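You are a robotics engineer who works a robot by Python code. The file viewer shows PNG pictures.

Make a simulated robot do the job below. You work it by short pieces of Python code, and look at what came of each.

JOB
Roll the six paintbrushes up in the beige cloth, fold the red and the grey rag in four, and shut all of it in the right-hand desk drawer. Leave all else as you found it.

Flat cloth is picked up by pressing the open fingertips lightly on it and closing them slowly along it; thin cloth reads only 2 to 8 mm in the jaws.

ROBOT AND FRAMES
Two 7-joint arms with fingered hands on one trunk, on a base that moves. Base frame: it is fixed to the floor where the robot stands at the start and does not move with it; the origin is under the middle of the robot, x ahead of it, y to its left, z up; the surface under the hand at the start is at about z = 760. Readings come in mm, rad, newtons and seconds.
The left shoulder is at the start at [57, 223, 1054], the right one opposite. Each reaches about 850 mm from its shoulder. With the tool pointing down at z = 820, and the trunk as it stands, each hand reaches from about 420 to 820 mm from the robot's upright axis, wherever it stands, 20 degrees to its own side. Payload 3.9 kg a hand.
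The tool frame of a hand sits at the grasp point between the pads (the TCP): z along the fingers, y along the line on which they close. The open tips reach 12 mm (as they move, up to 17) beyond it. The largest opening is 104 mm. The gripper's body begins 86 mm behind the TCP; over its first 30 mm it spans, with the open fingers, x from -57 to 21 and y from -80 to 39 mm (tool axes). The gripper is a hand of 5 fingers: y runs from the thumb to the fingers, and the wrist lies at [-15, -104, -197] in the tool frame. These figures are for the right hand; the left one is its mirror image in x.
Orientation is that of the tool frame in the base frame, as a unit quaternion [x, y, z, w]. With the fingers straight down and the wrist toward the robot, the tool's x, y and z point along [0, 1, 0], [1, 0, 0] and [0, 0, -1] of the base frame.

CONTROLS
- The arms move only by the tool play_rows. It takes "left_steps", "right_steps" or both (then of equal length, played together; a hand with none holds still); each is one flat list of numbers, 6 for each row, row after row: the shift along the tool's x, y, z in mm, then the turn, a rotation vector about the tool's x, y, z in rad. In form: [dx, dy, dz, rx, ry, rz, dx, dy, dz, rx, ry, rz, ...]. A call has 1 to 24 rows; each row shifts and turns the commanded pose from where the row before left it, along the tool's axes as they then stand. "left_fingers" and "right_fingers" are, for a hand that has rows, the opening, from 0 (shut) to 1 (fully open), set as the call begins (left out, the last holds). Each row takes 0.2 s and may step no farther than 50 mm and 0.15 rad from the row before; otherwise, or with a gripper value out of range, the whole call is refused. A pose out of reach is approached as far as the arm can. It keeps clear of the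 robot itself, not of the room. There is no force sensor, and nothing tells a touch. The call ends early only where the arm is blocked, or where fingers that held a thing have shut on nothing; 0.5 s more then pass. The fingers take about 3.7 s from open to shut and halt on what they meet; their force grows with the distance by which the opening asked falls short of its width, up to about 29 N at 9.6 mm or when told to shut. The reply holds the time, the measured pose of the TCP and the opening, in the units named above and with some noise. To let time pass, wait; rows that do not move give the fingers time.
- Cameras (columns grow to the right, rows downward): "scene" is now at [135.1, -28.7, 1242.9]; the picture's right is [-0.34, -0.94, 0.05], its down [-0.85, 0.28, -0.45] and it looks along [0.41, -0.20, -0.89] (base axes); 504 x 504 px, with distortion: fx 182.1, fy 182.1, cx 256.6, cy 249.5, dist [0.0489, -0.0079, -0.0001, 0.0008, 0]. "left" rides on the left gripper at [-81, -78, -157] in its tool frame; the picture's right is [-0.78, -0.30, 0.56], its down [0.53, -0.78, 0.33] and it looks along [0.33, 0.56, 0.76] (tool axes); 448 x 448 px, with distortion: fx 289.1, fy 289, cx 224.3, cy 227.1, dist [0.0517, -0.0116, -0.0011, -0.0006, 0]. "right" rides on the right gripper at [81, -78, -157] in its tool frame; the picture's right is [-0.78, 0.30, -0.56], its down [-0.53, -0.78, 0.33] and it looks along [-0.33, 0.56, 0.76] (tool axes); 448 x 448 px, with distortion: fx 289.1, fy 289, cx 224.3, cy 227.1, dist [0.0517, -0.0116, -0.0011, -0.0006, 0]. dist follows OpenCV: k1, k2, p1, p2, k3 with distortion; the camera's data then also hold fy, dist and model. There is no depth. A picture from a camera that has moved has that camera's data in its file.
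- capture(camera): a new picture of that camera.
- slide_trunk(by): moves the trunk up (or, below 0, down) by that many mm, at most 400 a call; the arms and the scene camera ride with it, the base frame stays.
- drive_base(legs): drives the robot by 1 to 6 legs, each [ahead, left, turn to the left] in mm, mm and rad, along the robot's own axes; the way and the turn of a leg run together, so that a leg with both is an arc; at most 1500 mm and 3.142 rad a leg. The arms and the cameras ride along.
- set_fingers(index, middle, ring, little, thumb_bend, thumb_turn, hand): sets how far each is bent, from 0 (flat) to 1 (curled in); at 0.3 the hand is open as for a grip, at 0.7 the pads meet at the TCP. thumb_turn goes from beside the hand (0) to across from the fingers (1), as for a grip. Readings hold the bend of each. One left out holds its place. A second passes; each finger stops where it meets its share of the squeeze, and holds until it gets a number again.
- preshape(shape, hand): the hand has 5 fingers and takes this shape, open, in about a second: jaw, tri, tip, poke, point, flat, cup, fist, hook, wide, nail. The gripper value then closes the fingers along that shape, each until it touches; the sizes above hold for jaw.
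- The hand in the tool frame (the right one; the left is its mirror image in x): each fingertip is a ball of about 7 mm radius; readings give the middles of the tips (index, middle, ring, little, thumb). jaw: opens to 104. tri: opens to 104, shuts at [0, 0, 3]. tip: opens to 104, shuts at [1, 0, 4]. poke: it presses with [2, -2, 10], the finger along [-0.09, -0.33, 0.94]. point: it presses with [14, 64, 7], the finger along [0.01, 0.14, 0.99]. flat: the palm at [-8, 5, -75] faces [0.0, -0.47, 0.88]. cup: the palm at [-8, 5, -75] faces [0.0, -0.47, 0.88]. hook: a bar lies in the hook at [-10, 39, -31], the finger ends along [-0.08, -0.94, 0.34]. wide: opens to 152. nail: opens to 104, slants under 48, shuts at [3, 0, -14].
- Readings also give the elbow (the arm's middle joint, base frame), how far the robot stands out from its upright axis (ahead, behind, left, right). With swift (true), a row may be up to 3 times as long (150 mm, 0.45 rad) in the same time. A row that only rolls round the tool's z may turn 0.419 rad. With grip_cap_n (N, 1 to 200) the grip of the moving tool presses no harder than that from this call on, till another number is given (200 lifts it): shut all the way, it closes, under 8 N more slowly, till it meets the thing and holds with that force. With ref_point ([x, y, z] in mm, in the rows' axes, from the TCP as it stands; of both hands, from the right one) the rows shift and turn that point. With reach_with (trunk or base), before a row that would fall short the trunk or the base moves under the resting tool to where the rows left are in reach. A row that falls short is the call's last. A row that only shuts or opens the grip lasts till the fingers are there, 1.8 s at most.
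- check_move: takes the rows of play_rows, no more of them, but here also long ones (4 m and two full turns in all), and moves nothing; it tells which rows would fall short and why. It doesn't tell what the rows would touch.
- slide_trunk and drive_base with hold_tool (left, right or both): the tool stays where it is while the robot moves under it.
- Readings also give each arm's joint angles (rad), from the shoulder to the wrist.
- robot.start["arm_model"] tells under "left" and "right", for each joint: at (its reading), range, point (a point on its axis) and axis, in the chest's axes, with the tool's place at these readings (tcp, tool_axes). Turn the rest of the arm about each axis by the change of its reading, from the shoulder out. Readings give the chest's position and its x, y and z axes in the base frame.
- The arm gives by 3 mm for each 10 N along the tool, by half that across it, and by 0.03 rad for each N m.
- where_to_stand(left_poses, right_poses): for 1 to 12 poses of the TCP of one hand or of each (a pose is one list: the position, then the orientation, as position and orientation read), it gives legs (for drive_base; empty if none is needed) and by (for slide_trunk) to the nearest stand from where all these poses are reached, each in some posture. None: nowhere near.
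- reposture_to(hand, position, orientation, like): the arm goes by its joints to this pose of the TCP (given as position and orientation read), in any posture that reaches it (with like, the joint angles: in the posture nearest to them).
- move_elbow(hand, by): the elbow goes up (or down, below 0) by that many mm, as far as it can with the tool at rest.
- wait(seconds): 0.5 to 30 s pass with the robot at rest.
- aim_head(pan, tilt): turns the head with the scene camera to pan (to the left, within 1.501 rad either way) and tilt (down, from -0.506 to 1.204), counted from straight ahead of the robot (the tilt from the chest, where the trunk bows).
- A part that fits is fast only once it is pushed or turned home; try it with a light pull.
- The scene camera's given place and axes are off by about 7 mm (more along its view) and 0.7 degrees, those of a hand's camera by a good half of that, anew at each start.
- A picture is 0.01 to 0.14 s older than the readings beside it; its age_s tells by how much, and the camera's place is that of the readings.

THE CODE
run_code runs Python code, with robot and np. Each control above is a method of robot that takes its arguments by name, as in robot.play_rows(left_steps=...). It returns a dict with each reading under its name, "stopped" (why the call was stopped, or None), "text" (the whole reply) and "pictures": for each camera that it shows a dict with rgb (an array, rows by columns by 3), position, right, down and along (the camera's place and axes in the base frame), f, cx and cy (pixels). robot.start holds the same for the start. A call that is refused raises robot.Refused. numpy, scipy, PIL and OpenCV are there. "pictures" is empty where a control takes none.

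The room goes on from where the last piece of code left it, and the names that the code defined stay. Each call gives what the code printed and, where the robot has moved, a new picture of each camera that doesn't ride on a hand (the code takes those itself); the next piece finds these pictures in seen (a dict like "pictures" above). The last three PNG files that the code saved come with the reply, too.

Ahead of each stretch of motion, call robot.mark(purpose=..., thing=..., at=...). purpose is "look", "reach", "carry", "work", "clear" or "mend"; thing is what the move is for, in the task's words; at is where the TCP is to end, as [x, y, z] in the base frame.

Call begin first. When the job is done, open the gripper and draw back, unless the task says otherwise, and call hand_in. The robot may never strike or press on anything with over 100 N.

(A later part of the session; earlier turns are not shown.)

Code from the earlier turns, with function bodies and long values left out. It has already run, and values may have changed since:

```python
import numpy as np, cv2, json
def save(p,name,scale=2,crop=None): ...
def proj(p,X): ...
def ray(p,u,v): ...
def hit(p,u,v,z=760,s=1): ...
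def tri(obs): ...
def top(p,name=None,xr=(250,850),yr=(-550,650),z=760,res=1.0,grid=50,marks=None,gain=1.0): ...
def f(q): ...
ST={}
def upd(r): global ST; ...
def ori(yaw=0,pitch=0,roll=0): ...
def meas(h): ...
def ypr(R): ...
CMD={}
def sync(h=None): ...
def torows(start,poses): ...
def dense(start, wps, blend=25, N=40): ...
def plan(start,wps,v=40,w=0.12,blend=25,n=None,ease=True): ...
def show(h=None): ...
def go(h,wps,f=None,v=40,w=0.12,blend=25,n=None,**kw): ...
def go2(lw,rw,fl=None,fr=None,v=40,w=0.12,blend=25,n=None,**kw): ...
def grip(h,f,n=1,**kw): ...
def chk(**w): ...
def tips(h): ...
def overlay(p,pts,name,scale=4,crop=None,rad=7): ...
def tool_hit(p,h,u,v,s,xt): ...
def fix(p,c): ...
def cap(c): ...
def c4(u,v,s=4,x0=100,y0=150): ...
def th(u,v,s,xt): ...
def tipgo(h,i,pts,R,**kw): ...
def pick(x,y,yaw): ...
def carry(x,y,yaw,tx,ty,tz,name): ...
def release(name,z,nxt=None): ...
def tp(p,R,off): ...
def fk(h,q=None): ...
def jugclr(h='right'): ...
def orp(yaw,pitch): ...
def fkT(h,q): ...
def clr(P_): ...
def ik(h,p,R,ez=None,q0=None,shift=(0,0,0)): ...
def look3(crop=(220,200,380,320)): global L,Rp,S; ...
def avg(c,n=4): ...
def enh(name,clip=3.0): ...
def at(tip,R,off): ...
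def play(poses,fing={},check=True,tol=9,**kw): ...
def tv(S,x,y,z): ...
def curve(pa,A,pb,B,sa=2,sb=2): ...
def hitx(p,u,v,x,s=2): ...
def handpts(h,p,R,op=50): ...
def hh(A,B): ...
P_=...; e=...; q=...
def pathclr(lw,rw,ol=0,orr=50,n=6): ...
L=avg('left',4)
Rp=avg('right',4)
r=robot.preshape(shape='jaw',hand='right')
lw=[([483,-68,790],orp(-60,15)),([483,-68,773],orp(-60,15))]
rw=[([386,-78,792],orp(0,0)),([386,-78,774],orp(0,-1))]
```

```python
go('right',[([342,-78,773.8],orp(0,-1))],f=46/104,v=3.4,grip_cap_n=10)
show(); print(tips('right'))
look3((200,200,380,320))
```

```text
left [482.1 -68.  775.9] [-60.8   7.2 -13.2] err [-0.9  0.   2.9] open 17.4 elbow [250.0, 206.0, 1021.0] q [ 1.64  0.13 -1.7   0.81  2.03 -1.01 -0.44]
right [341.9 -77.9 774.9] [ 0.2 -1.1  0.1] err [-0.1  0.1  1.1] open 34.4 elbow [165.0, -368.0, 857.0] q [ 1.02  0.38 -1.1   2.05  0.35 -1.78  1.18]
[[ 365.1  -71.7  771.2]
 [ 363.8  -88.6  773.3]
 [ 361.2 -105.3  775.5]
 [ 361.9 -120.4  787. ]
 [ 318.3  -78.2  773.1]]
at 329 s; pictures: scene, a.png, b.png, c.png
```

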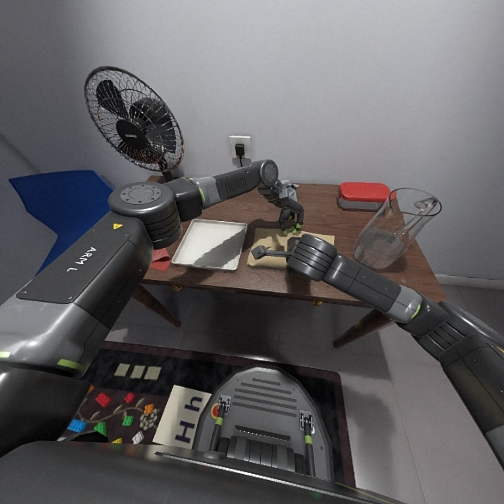

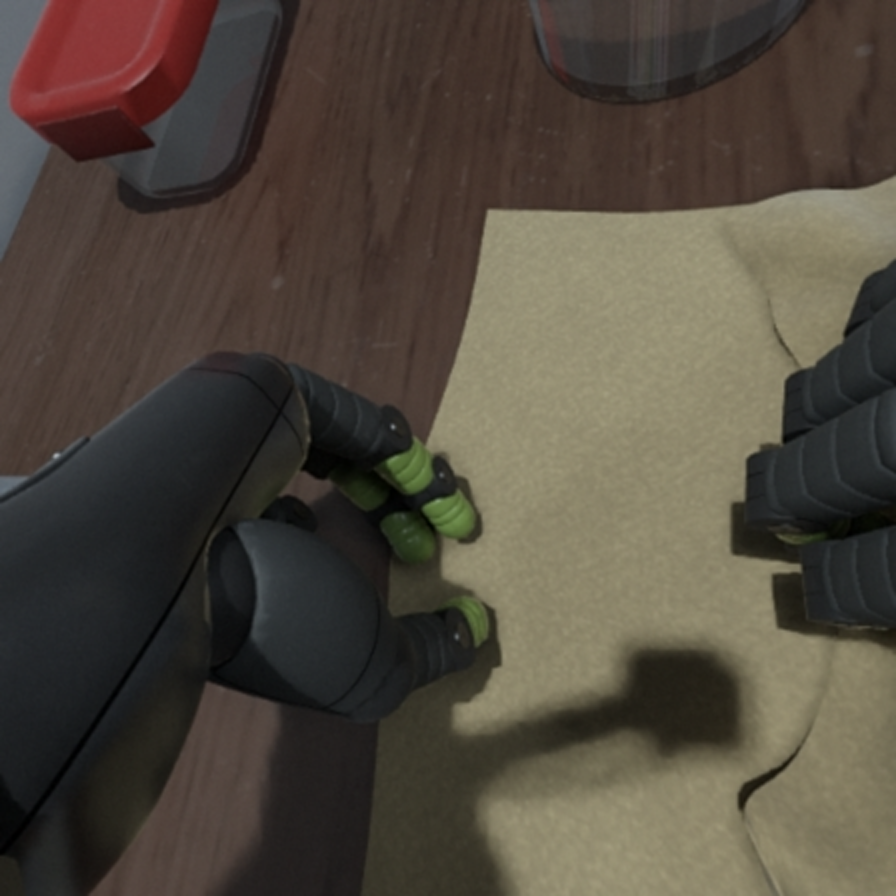

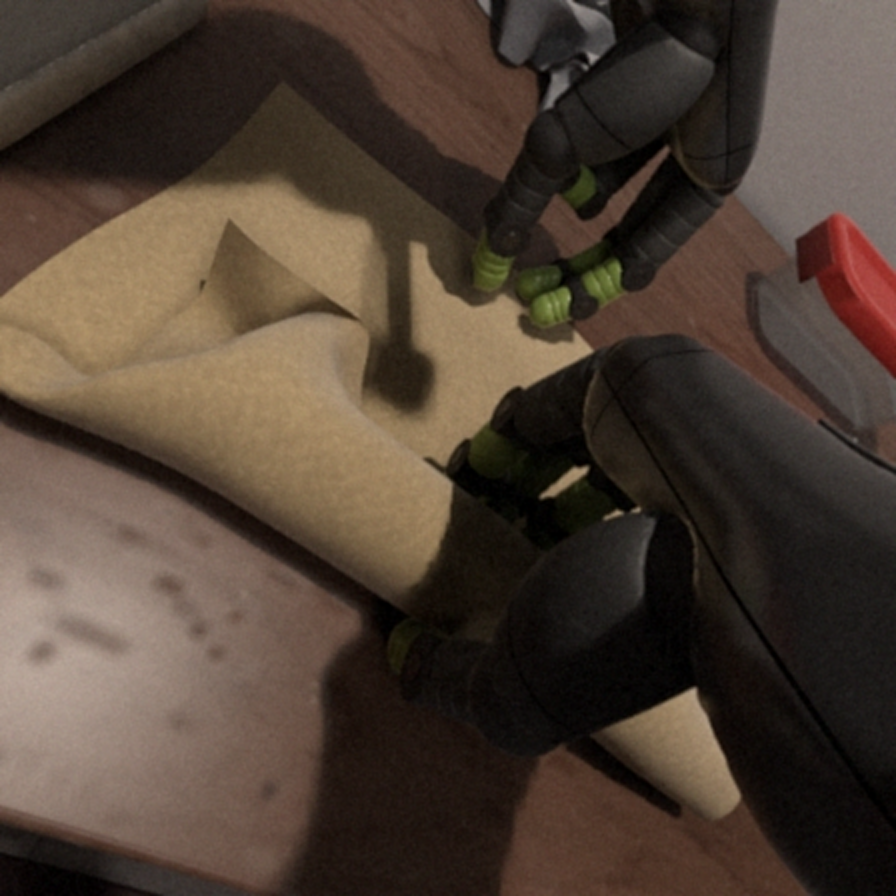

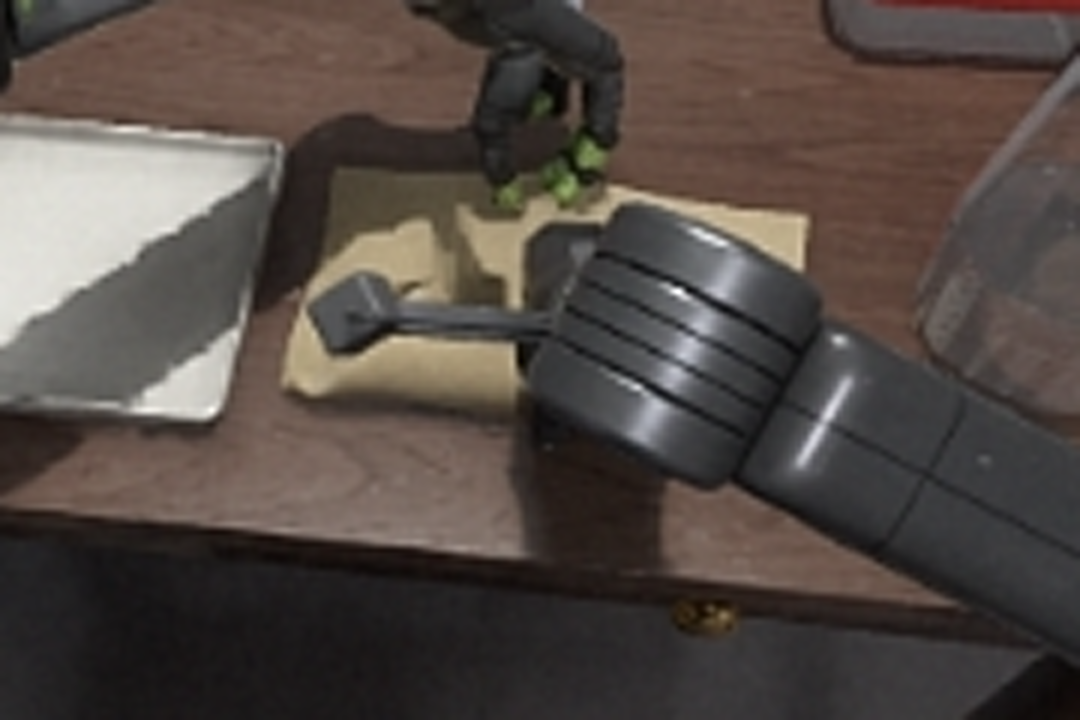

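```python
FT=np.array([0,22.5,3.0])
lw=[([483,-62,800],orp(-60,15)),([455,30,850],orp(-55,5)),([400,130,865],orp(-50,-10)),([370,175,865],orp(-50,-20))]
p0,R0=CMD['right']
rw=[(p0,R0),(p0,R0),at([368,-78,772],orp(0,18),FT),at([372,-78,772.5],orp(0,40),FT)]
print([np.round(w[0]) for w in rw])
print(pathclr(lw,rw,18,34))
chk(left=lw,right=rw)
q,e,P_=ik('right',rw[-1][0],rw[-1][1]); print(e,q,P_[3],clr(P_))
Rp=avg('right',4); save(Rp,'a.png',3,(0,60,330,420))
```

```text
Traceback (most recent call last):
  File "code99", line 4, in <module>
    rw=[(p0,R0),(p0,R0),at([368,-78,772],orp(0,18),FT),at([372,-78,772.5],orp(0,40),FT)]
                                         ~~~^^^^^^
  File "code46", line 20, in orp
    def orp(yaw,pitch): return Rot.from_euler('y',pitch,degrees=True)*ori(yaw)
                                                                      ~~~^^^^^
  File "code6", line 15, in ori
    return Rot.from_euler('ZYX',[yaw,pitch,roll],degrees=True)*Rot.from_matrix(R0)
                                                               ~~~~~~~~~~~~~~~^^^^
ValueError: setting an array element with a sequence.
at 329 s; pictures: none, as the robot has not moved
```

```python
R0=np.array([[0,1,0],[1,0,0],[0,0,-1.]])
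print(ori().as_matrix().round(2), (orp(0,-1).inv()*CMD['right'][1]).magnitude())
import types
G=globals(); used=set()
def names(c):
    s=set(c.co_names)
    for k in c.co_consts:
        if isinstance(k,types.CodeType): s|=names(k)
    return s
for k,v in list(G.items()):
    if isinstance(v,types.FunctionType) and v.__globals__ is G: used|={n for n in names(v.__code__) if n in G and not isinstance(G[n],(types.FunctionType,types.ModuleType))}
print(sorted(used))
FT=np.array([0,22.5,3.0])
lw=[([483,-62,800],orp(-60,15)),([455,30,850],orp(-55,5)),([400,130,865],orp(-50,-10)),([370,175,865],orp(-50,-20))]
rw=[CMD['right'],CMD['right'],at([368,-78,772],orp(0,18),FT),at([372,-78,772.5],orp(0,40),FT)]
print([np.round(w[0]) for w in rw])
print(pathclr(lw,rw,18,34))
chk(left=lw,right=rw)
q,e,P_=ik('right',rw[-1][0],rw[-1][1]); print(e,q,P_[3],clr(P_))
Rp=avg('right',4); save(Rp,'a.png',3,(0,60,330,420))
```

```text
[[ 0.  1.  0.]
 [ 1.  0.  0.]
 [ 0.  0. -1.]] 0.0
['AM', 'CMD', 'COR', 'JUG', 'L', 'LT', 'P', 'R0', 'Rot', 'Rp', 'S', 'ST', 'Slerp', 'robot', 'rr', 'rs', 'x']
[array([342., -78., 774.]), array([342., -78., 774.]), array([348., -78., 782.]), array([357., -78., 789.])]
[63, 68, 72, 77, 81, 81, 82, 85, 86, 85, 67, 60, 64, 79, 88, 84, 86, 92, 101, 113]
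every row is in reach
left fingertips at the last pose, as now bent (base frame): [[373.0, 157.0, 863.0], [386.0, 168.0, 867.0], [364.0, 196.0, 922.0], [368.0, 205.0, 931.0], [360.0, 188.0, 859.0]]
right fingertips at the last pose, as now bent (base frame): [[370.0, -72.0, 773.0], [370.0, -89.0, 774.0], [369.0, -105.0, 779.0], [378.0, -120.0, 788.0], [334.0, -78.0, 805.0]]
0.0015302223506741346 [ 1.22135817  0.1930638  -0.90150274  1.42053085  0.97734335 -1.99713
  0.93480252] [ 218.13695519 -308.38069274  902.22154357] 44
at 330 s; pictures: scene, a.png
```

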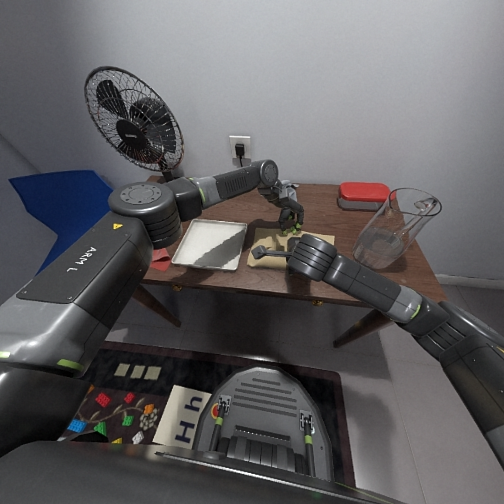

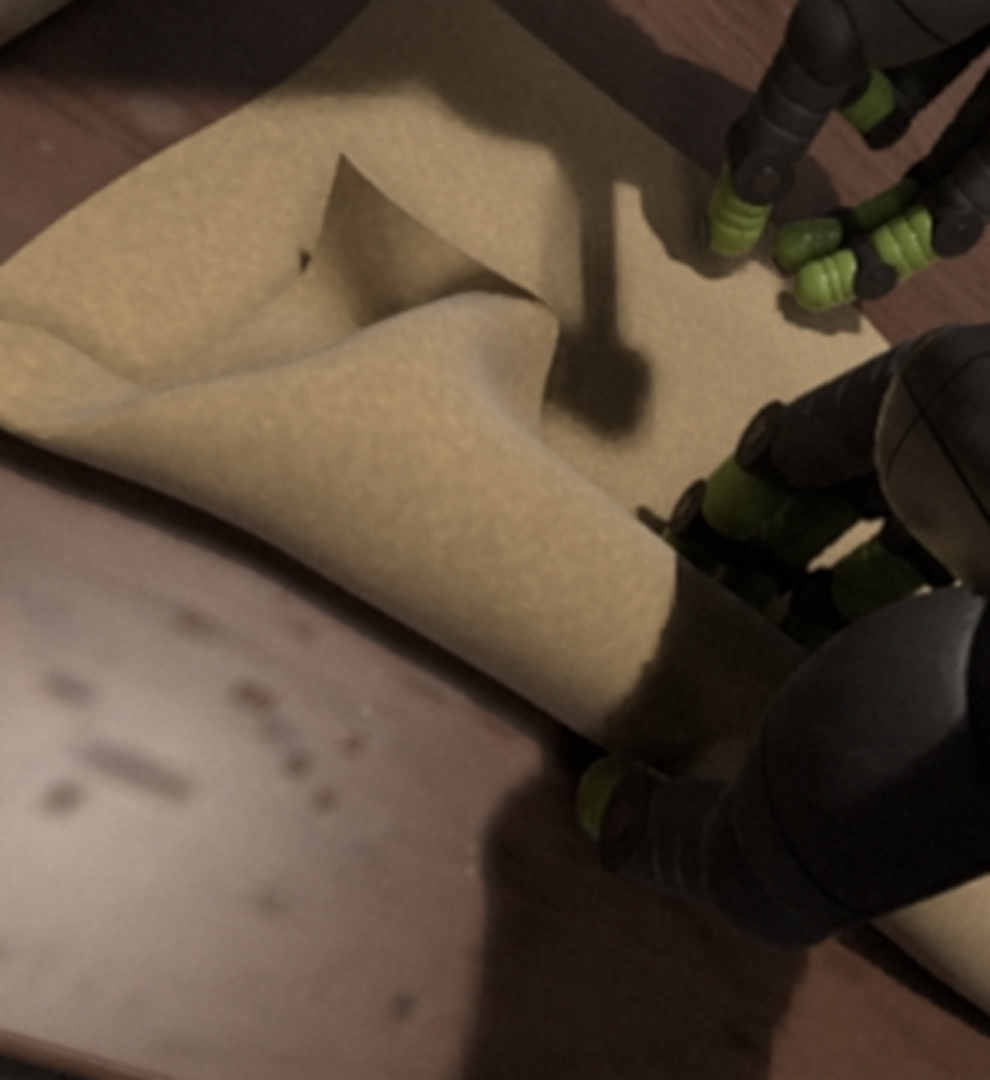

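```python
for k,v in list(G.items()):
    if isinstance(v,types.FunctionType) and v.__globals__ is G and ({'P','rr','rs','LT'} & names(v.__code__)): print(k,{'P','rr','rs','LT'} & names(v.__code__))
lw=[([483,-62,800],orp(-60,15)),([455,30,850],orp(-62,5)),([420,110,870],orp(-66,0)),([400,160,870],orp(-70,0))]
print(pathclr(lw,rw,18,34))
robot.mark(purpose='work',thing='roll the paintbrushes up in the beige cloth',at=[357,-78,789])
go2(lw,rw,v=[14,30,25,20],w=0.07)
show(); print(tips('right'),jugclr())
look3((200,200,380,320))
```

```text
f {'P', 'rs', 'rr'}
th {'LT'}
[63, 68, 72, 77, 81, 81, 81, 84, 90, 92, 84, 82, 86, 96, 92, 84, 80, 80, 84, 91]
left [398.8 160.2 870.5] [-70.   -0.3  -0.2] err [-1.2  0.2  0.5] open 17.9 elbow [129.0, 440.0, 1071.0] q [ 1.82  0.96 -1.67  1.65  2.   -1.   -0.65]
right [356.2 -77.9 790.5] [ 0.1 39.7 -0.1] err [-0.5  0.1  1.2] open 17.8 elbow [223.0, -331.0, 938.0] q [ 1.34  0.26 -1.12  1.4   1.16 -1.85  1.  ]
[[ 364.3  -71.8  778.3]
 [ 363.4  -89.1  779. ]
 [ 362.7 -105.1  785.1]
 [ 372.  -120.8  793.4]
 [ 337.   -78.1  802.5]] (29, array([ 306., -242.,  956.]))
at 335 s; pictures: scene, a.png, b.png, c.png
```

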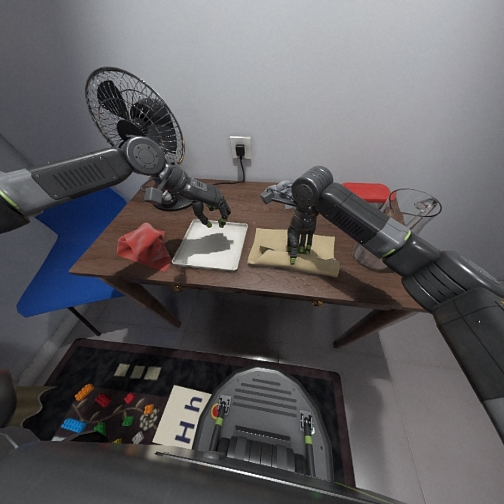

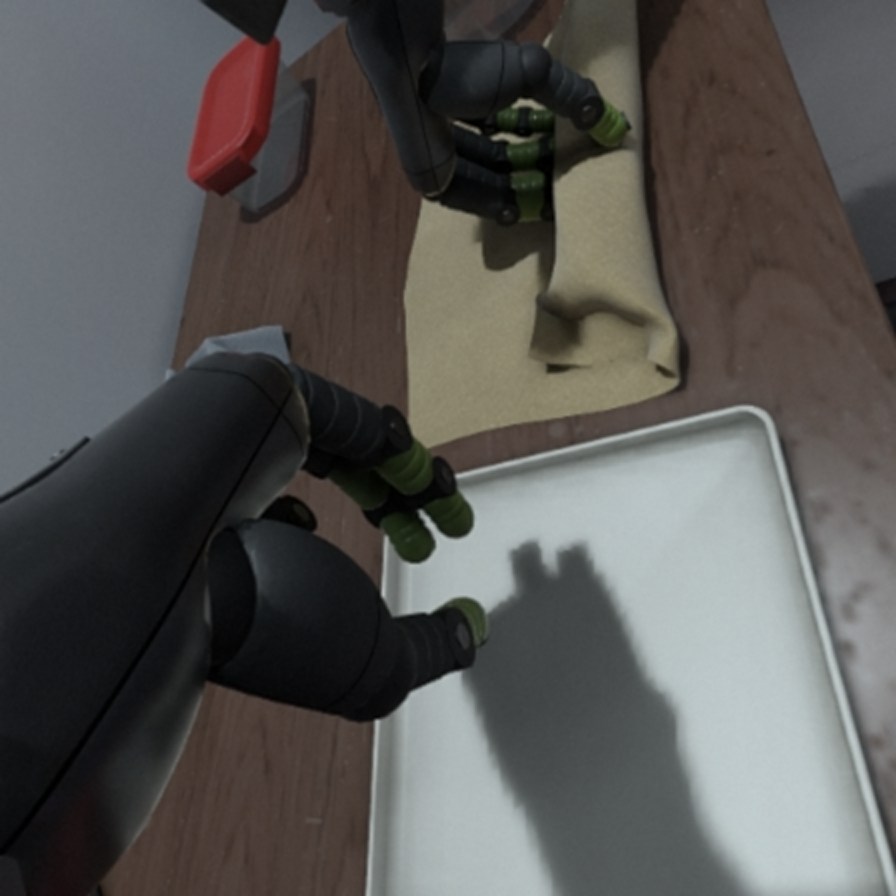

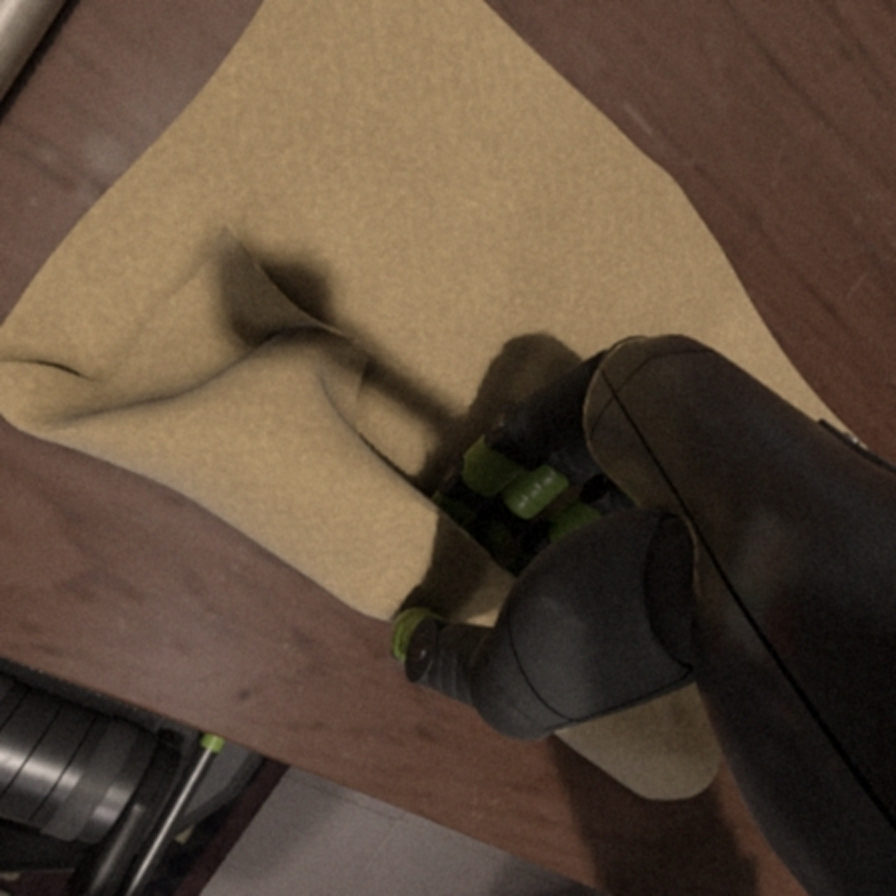

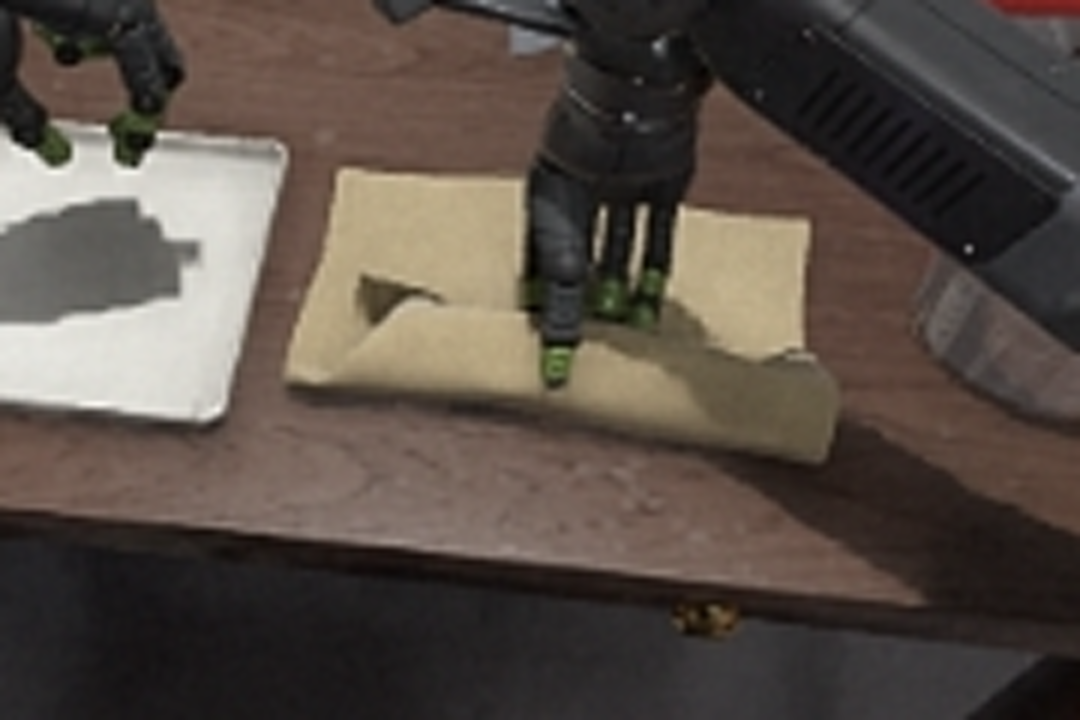

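```python
L=avg('left',6); Sx=avg('scene',6)
save(L,'a.png',4,(200,0,380,230)); enh('a.png',2.0)
save(Sx,'b.png',9,(240,215,350,290))
for u,v in [(320,80),(276,95),(322,50),(282,40),(330,150),(273,140),(340,190)]:
    print((u,v),[np.round(hit(L,u,v,z,1)).tolist() for z in (765,780,795)])
print(tips('right'))
```

```text
(320, 80) [[331.0, -88.0, 765.0], [329.0, -71.0, 780.0], [327.0, -55.0, 795.0]]
(276, 95) [[385.0, -100.0, 765.0], [380.0, -82.0, 780.0], [374.0, -65.0, 795.0]]
(322, 50) [[323.0, -132.0, 765.0], [322.0, -113.0, 780.0], [320.0, -93.0, 795.0]]
(282, 40) [[369.0, -189.0, 765.0], [364.0, -167.0, 780.0], [360.0, -144.0, 795.0]]
(330, 150) [[334.0, 10.0, 765.0], [332.0, 21.0, 780.0], [329.0, 32.0, 795.0]]
(273, 140) [[394.0, -33.0, 765.0], [388.0, -19.0, 780.0], [382.0, -6.0, 795.0]]
(340, 190) [[332.0, 58.0, 765.0], [330.0, 66.0, 780.0], [328.0, 75.0, 795.0]]
[[ 364.3  -71.8  778.3]
 [ 363.4  -89.1  779. ]
 [ 362.7 -105.1  785.1]
 [ 372.  -120.8  793.4]
 [ 337.   -78.1  802.5]]
at 341 s; pictures: a.png, b.png
```

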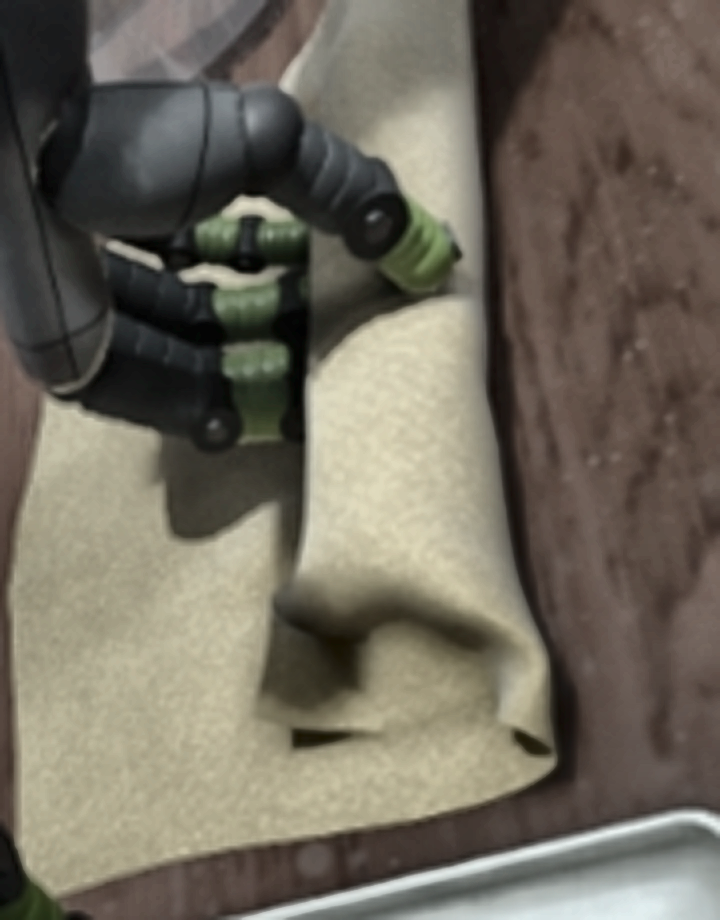

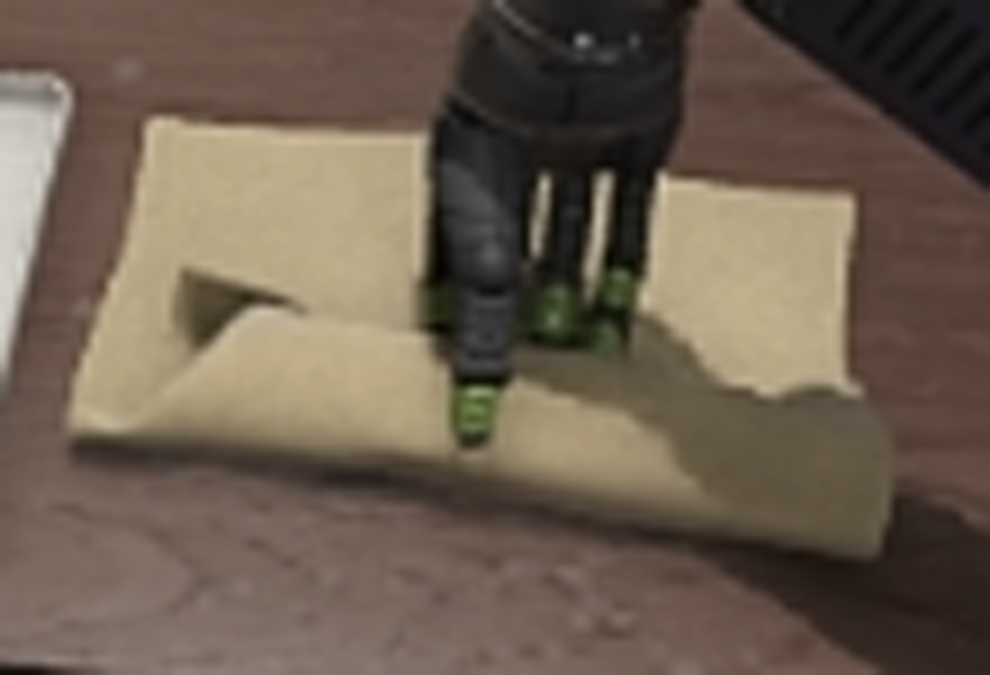

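```python
def TH(op): return np.array([0,-(7+op/2),3.0])
def FG(op): return np.array([0,(7+op/2),3.5])
w=at([361,-78,802.5],orp(0,28),TH(46))
print(w[0], w[0]+w[1].apply(FG(46)))
go('right',[w],f=46/104,v=5.5,w=0.04)
show(); print(tips('right'),jugclr())
L=avg('left',4); Rp=avg('right',3); Sx=avg('scene',4)
save(L,'a.png',4,(200,0,380,230)); enh('a.png',2.0); save(Rp,'b.png',2)
save(Sx,'c.png',9,(240,215,350,290))
```

```text
[388.89684247 -78.         791.0646959 ] [413.74211979 -78.         773.89023244]
left [398.8 160.2 870.6] [-70.   -0.3  -0.2] err [-1.2  0.2  0.6] open 17.9 elbow [129.0, 440.0, 1070.0] q [ 1.83  0.96 -1.67  1.65  2.   -1.   -0.65]
right [388.3 -77.6 791.9] [ 0.2 27.9 -0. ] err [-0.6  0.4  0.8] open 16.3 elbow [226.0, -344.0, 954.0] q [ 1.39  0.31 -1.2   1.48  1.07 -1.71  1.04]
[[ 398.5  -72.6  783.1]
 [ 397.7  -88.8  782.1]
 [ 395.8 -104.8  787.9]
 [ 403.2 -120.5  797.9]
 [ 370.   -77.9  798.5]] (26, array([ 304., -250.,  968.]))
at 350 s; pictures: scene, a.png, b.png, c.png
```

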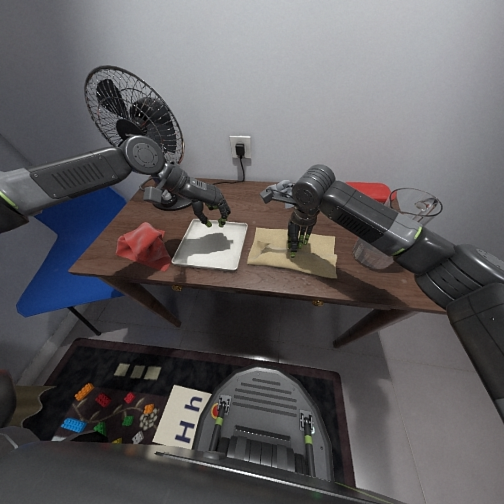

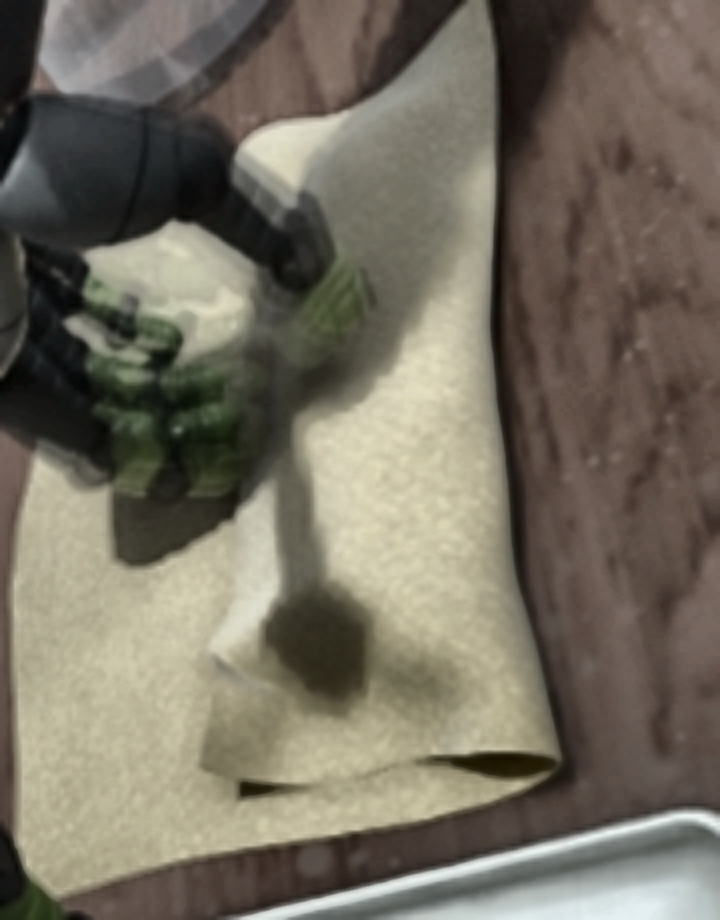

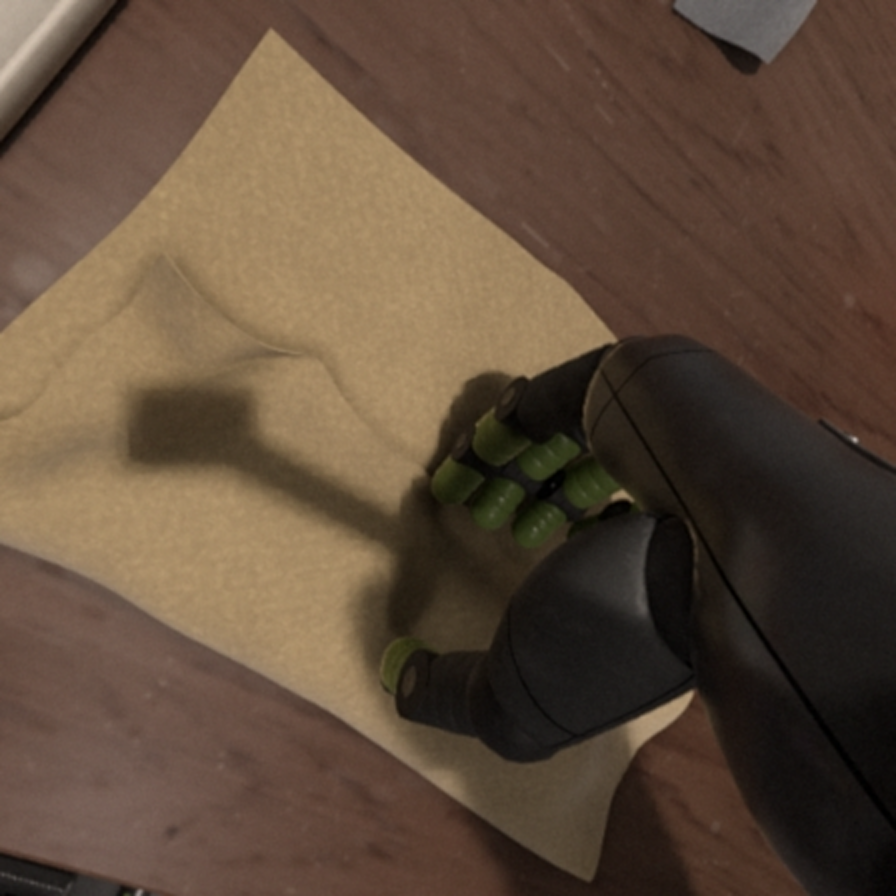

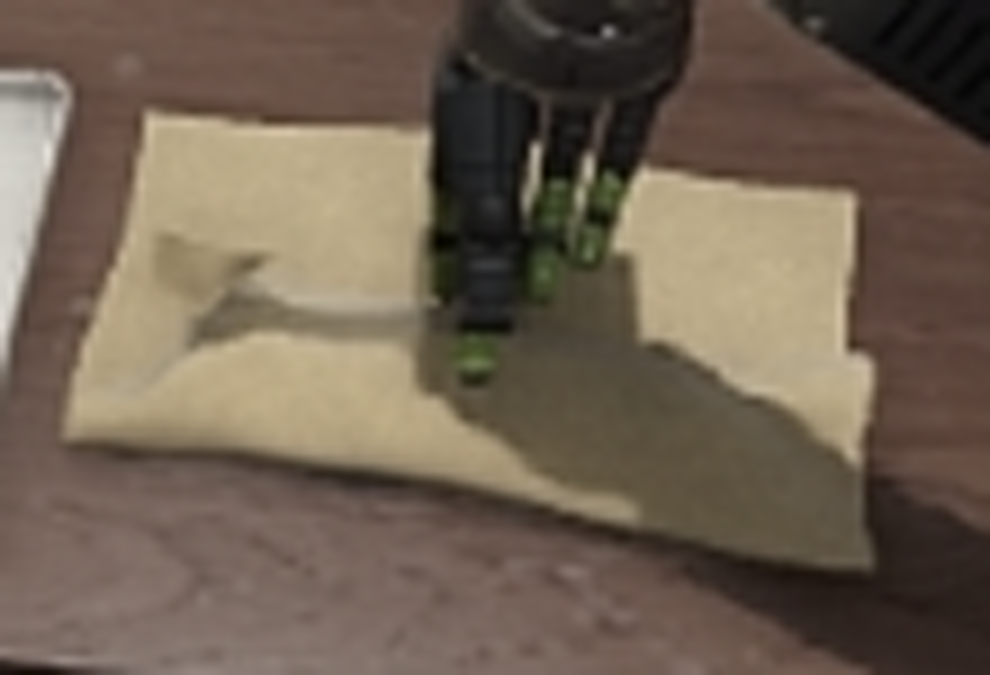

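```python
L=avg('left',4); Rp=avg('right',4); Sx=avg('scene',4)
show(); print(tips('right'))
top(L,'a.png',xr=(290,540),yr=(-240,80),z=768,res=0.35,grid=20); enh('a.png',2.0)
top(Rp,'b.png',xr=(290,540),yr=(-240,80),z=768,res=0.35,grid=20); enh('b.png',2.0)
save(L,'c.png',4,(180,0,380,230)); enh('c.png',2.0)
```

```text
left [398.8 160.2 870.6] [-70.   -0.3  -0.2] err [-1.2  0.2  0.6] open 17.9 elbow [129.0, 440.0, 1070.0] q [ 1.83  0.96 -1.67  1.65  2.   -1.   -0.65]
right [388.3 -77.6 791.9] [ 0.2 27.9 -0. ] err [-0.6  0.4  0.8] open 16.3 elbow [226.0, -344.0, 954.0] q [ 1.39  0.31 -1.2   1.48  1.07 -1.71  1.04]
[[ 398.5  -72.6  783.1]
 [ 397.7  -88.8  782.1]
 [ 395.8 -104.8  787.9]
 [ 403.2 -120.5  797.9]
 [ 370.   -77.9  798.5]]
at 352 s; pictures: a.png, b.png, c.png
```

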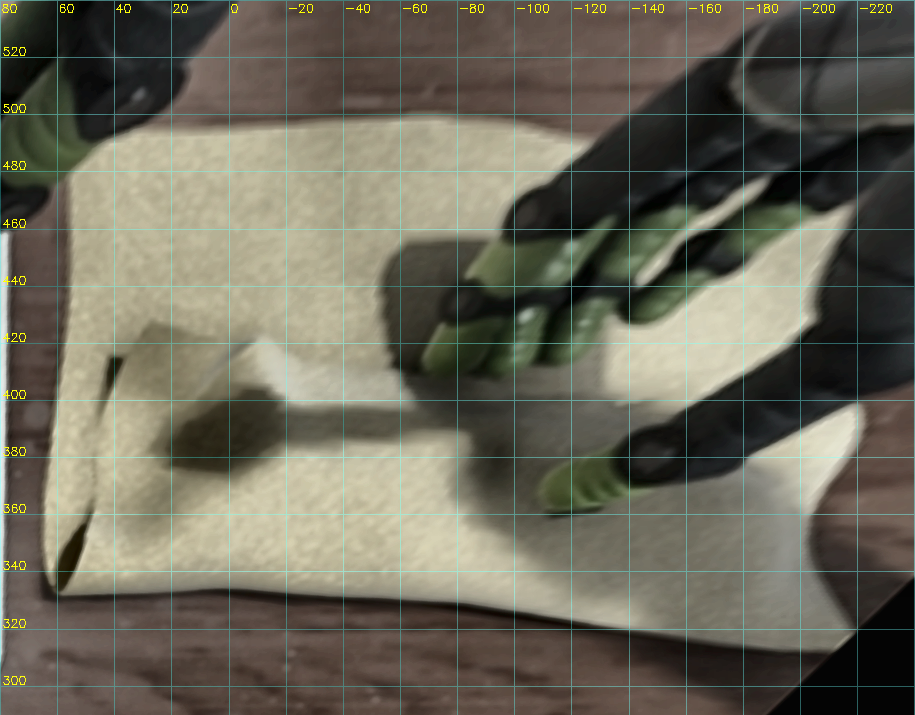

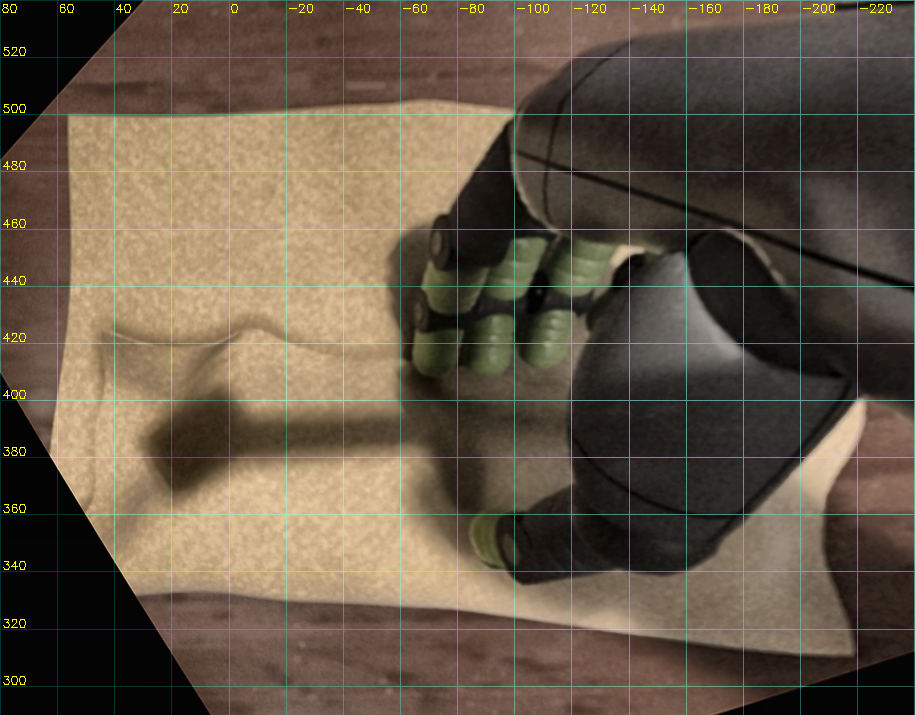

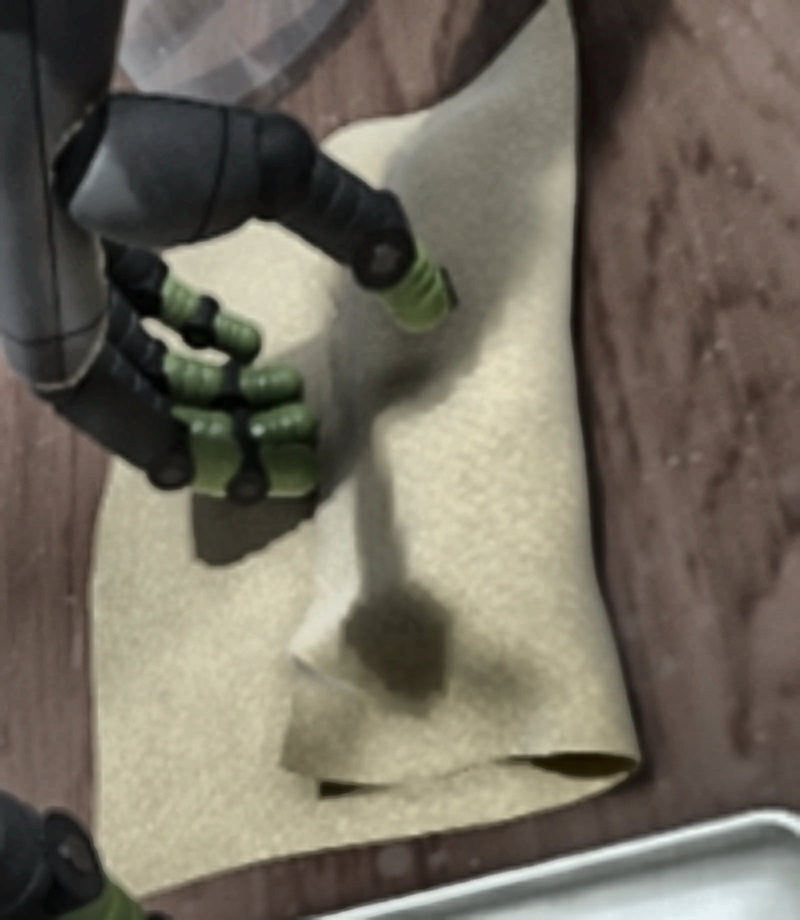

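```python
print(ST['left_bend'],ST['right_bend'])
lw=[([440,70,865],orp(-65,5)),([470,-30,830],orp(-62,13)),([472,-86,805],orp(-60,15))]
rw=[([388,-80,808],orp(0,18)),([372,-92,815],orp(0,5)),([363,-100,808],orp(0,-1))]
print(pathclr(lw,rw,18,70))
chk(left=lw+[([472,-86,773],orp(-60,15))],right=rw+[([363,-100,774],orp(0,-1))])
# hand-over geometry
Rh=handpts('right',[350,-100,785],orp(0,25),36)
for yy in (-50,-55,-60):
  for pit in (-40,-48):
    q,e,P_=ik('left',np.array([348,yy,790.]),orp(0,pit))
    print(yy,pit,hh(handpts('left',[348,yy,790],orp(0,pit),60),Rh),round(e,1),np.round(P_[3]),np.round(q,2))
```

```text
[0.63, 0.63, 0.95, 0.96, 0.63, 1.0] [0.66, 0.66, 0.7, 0.7, 0.62, 1.0]
[78, 67, 60, 59, 62, 46, 32, 27, 32, 45, 48, 48, 49, 49, 44]
every row is in reach
left fingertips at the last pose, as now bent (base frame): [[470.0, -105.0, 770.0], [485.0, -96.0, 766.0], [503.0, -68.0, 822.0], [513.0, -60.0, 827.0], [462.0, -71.0, 773.0]]
right fingertips at the last pose, as now bent (base frame): [[392.0, -94.0, 771.0], [393.0, -111.0, 771.0], [392.0, -128.0, 775.0], [394.0, -142.0, 787.0], [331.0, -100.0, 771.0]]
-50 -40 (16, [338.0, -56.0, 855.0], [341.0, -102.0, 868.0]) 0.0 [190. 264. 865.] [ 1.12  0.3  -1.65  2.08 -0.43 -1.8   1.55]
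-50 -48 (18, [329.0, -56.0, 853.0], [337.0, -101.0, 850.0]) 0.0 [190. 262. 864.] [ 1.13  0.29 -1.75  2.04 -0.59 -1.81  1.62]
-55 -40 (11, [338.0, -61.0, 855.0], [341.0, -102.0, 868.0]) 0.0 [192. 259. 866.] [ 1.13  0.28 -1.66  2.07 -0.42 -1.8   1.56]
-55 -48 (13, [329.0, -61.0, 853.0], [337.0, -101.0, 850.0]) 0.0 [192. 256. 865.] [ 1.13  0.27 -1.76  2.03 -0.58 -1.82  1.62]
-60 -40 (6, [338.0, -66.0, 855.0], [341.0, -102.0, 868.0]) 0.0 [195. 253. 867.] [ 1.14  0.27 -1.66  2.06 -0.41 -1.81  1.56]
-60 -48 (8, [329.0, -66.0, 853.0], [337.0, -101.0, 850.0]) 0.0 [194. 251. 866.] [ 1.14  0.26 -1.76  2.02 -0.57 -1.83  1.63]
at 352 s; pictures: scene
```

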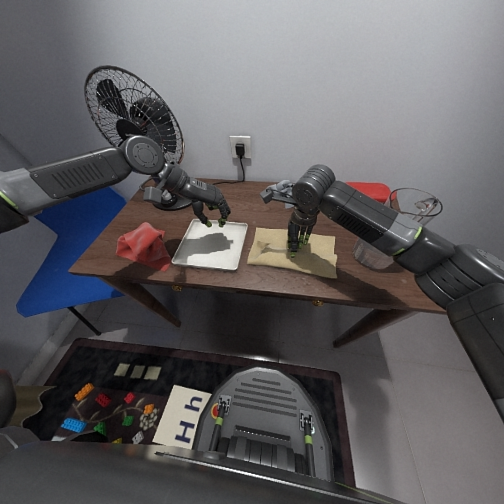

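```python
robot.mark(purpose='mend',thing='gather the paintbrushes in the beige cloth again',at=[363,-100,774])
go2(lw,rw,v=[30,30,20],w=0.1)
r=robot.preshape(shape='tri',hand='right'); upd(r)
show(); print(tips('right'))
Rp=avg('right',3); L=avg('left',3)
top(Rp,'b.png',xr=(280,540),yr=(-240,80),z=765,res=0.35,grid=20); enh('b.png',2.0)
top(L,'a.png',xr=(280,540),yr=(-240,80),z=765,res=0.35,grid=20); enh('a.png',2.0)
```

```text
left [471.5 -86.  805.5] [-61.1   7.6 -13.1] err [-0.5  0.   0.5] open 17.9 elbow [251.0, 205.0, 1039.0] q [ 1.7   0.12 -1.7   0.88  2.01 -1.02 -0.35]
right [362.3 -99.9 809.1] [ 0.2 -0.9 -0.1] err [-0.7  0.1  1.1] open 97.4 elbow [197.0, -406.0, 942.0] q [ 1.33  0.51 -1.29  2.04  0.62 -1.66  1.34]
[[ 416.8  -92.3  805.5]
 [ 421.4 -109.1  805.7]
 [ 354.1 -125.   861.1]
 [ 352.8 -136.1  865.9]
 [ 304.6 -100.5  806.6]]
at 358 s; pictures: scene, b.png, a.png
```

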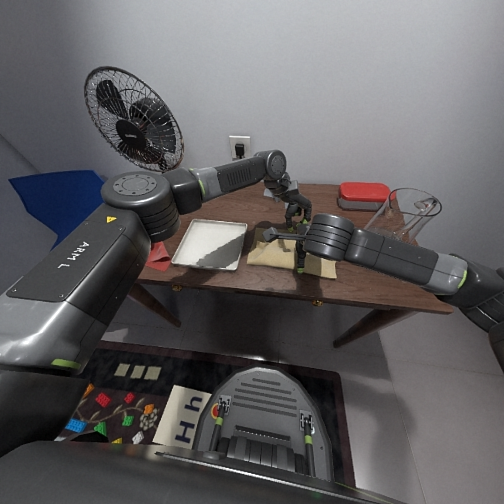

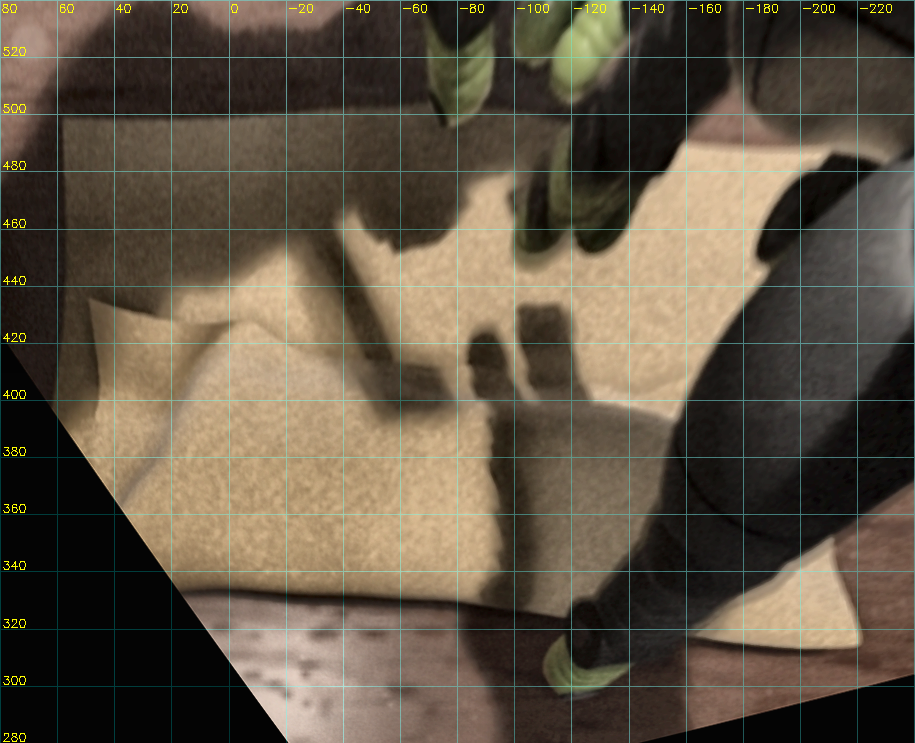

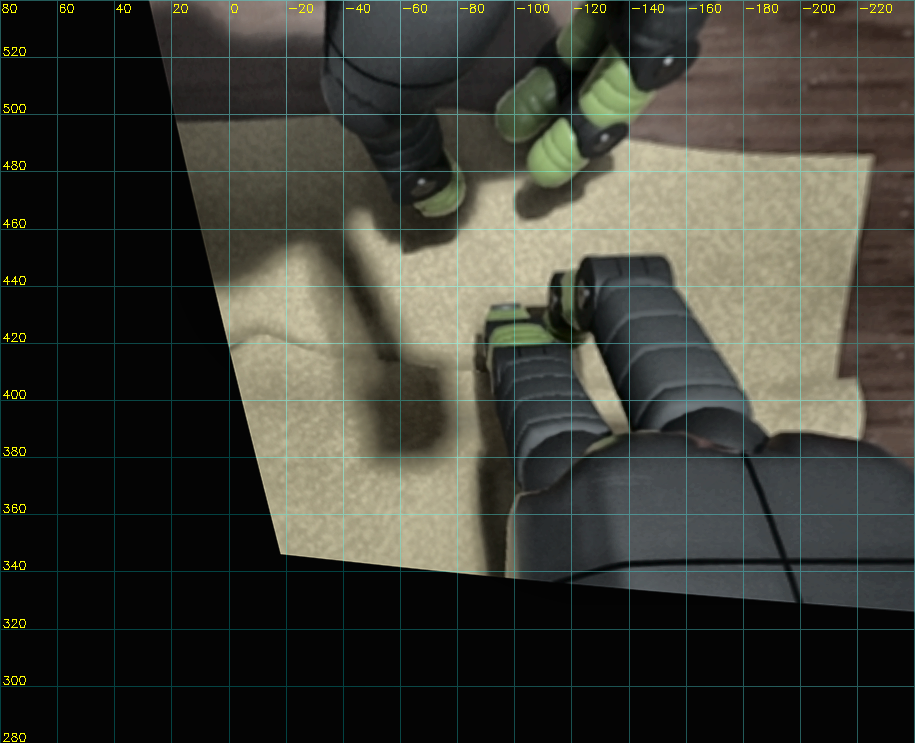

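```python
go2([([472,-86,773.3],orp(-60,15))],[([363,-98,773.5],orp(0,-1))],v=11)
go('right',[([331,-98,773.5],orp(0,-1))],f=60/104,v=4.0)
show(); print(tips('right'),ST['right_bend'])
look3((200,200,380,320))
```

```text
left [471.2 -86.1 775.6] [-61.    7.4 -13.1] err [-0.8 -0.1  2.3] open 17.4 elbow [250.0, 200.0, 1025.0] q [ 1.65  0.11 -1.72  0.85  2.02 -0.98 -0.39]
right [330.3 -98.3 774.6] [ 0.2 -0.9 -0.1] err [-0.7 -0.3  1.1] open 61.3 elbow [185.0, -411.0, 921.0] q [ 1.25  0.53 -1.36  2.12  0.52 -1.67  1.41]
[[ 368.6  -89.7  771.3]
 [ 367.1 -107.6  771.2]
 [ 321.2 -122.6  830.3]
 [ 321.7 -134.8  836.7]
 [ 291.5  -97.   771. ]] [0.46, 0.47, 0.95, 0.96, 0.46, 1.0]
at 363 s; pictures: scene, a.png, b.png, c.png
```

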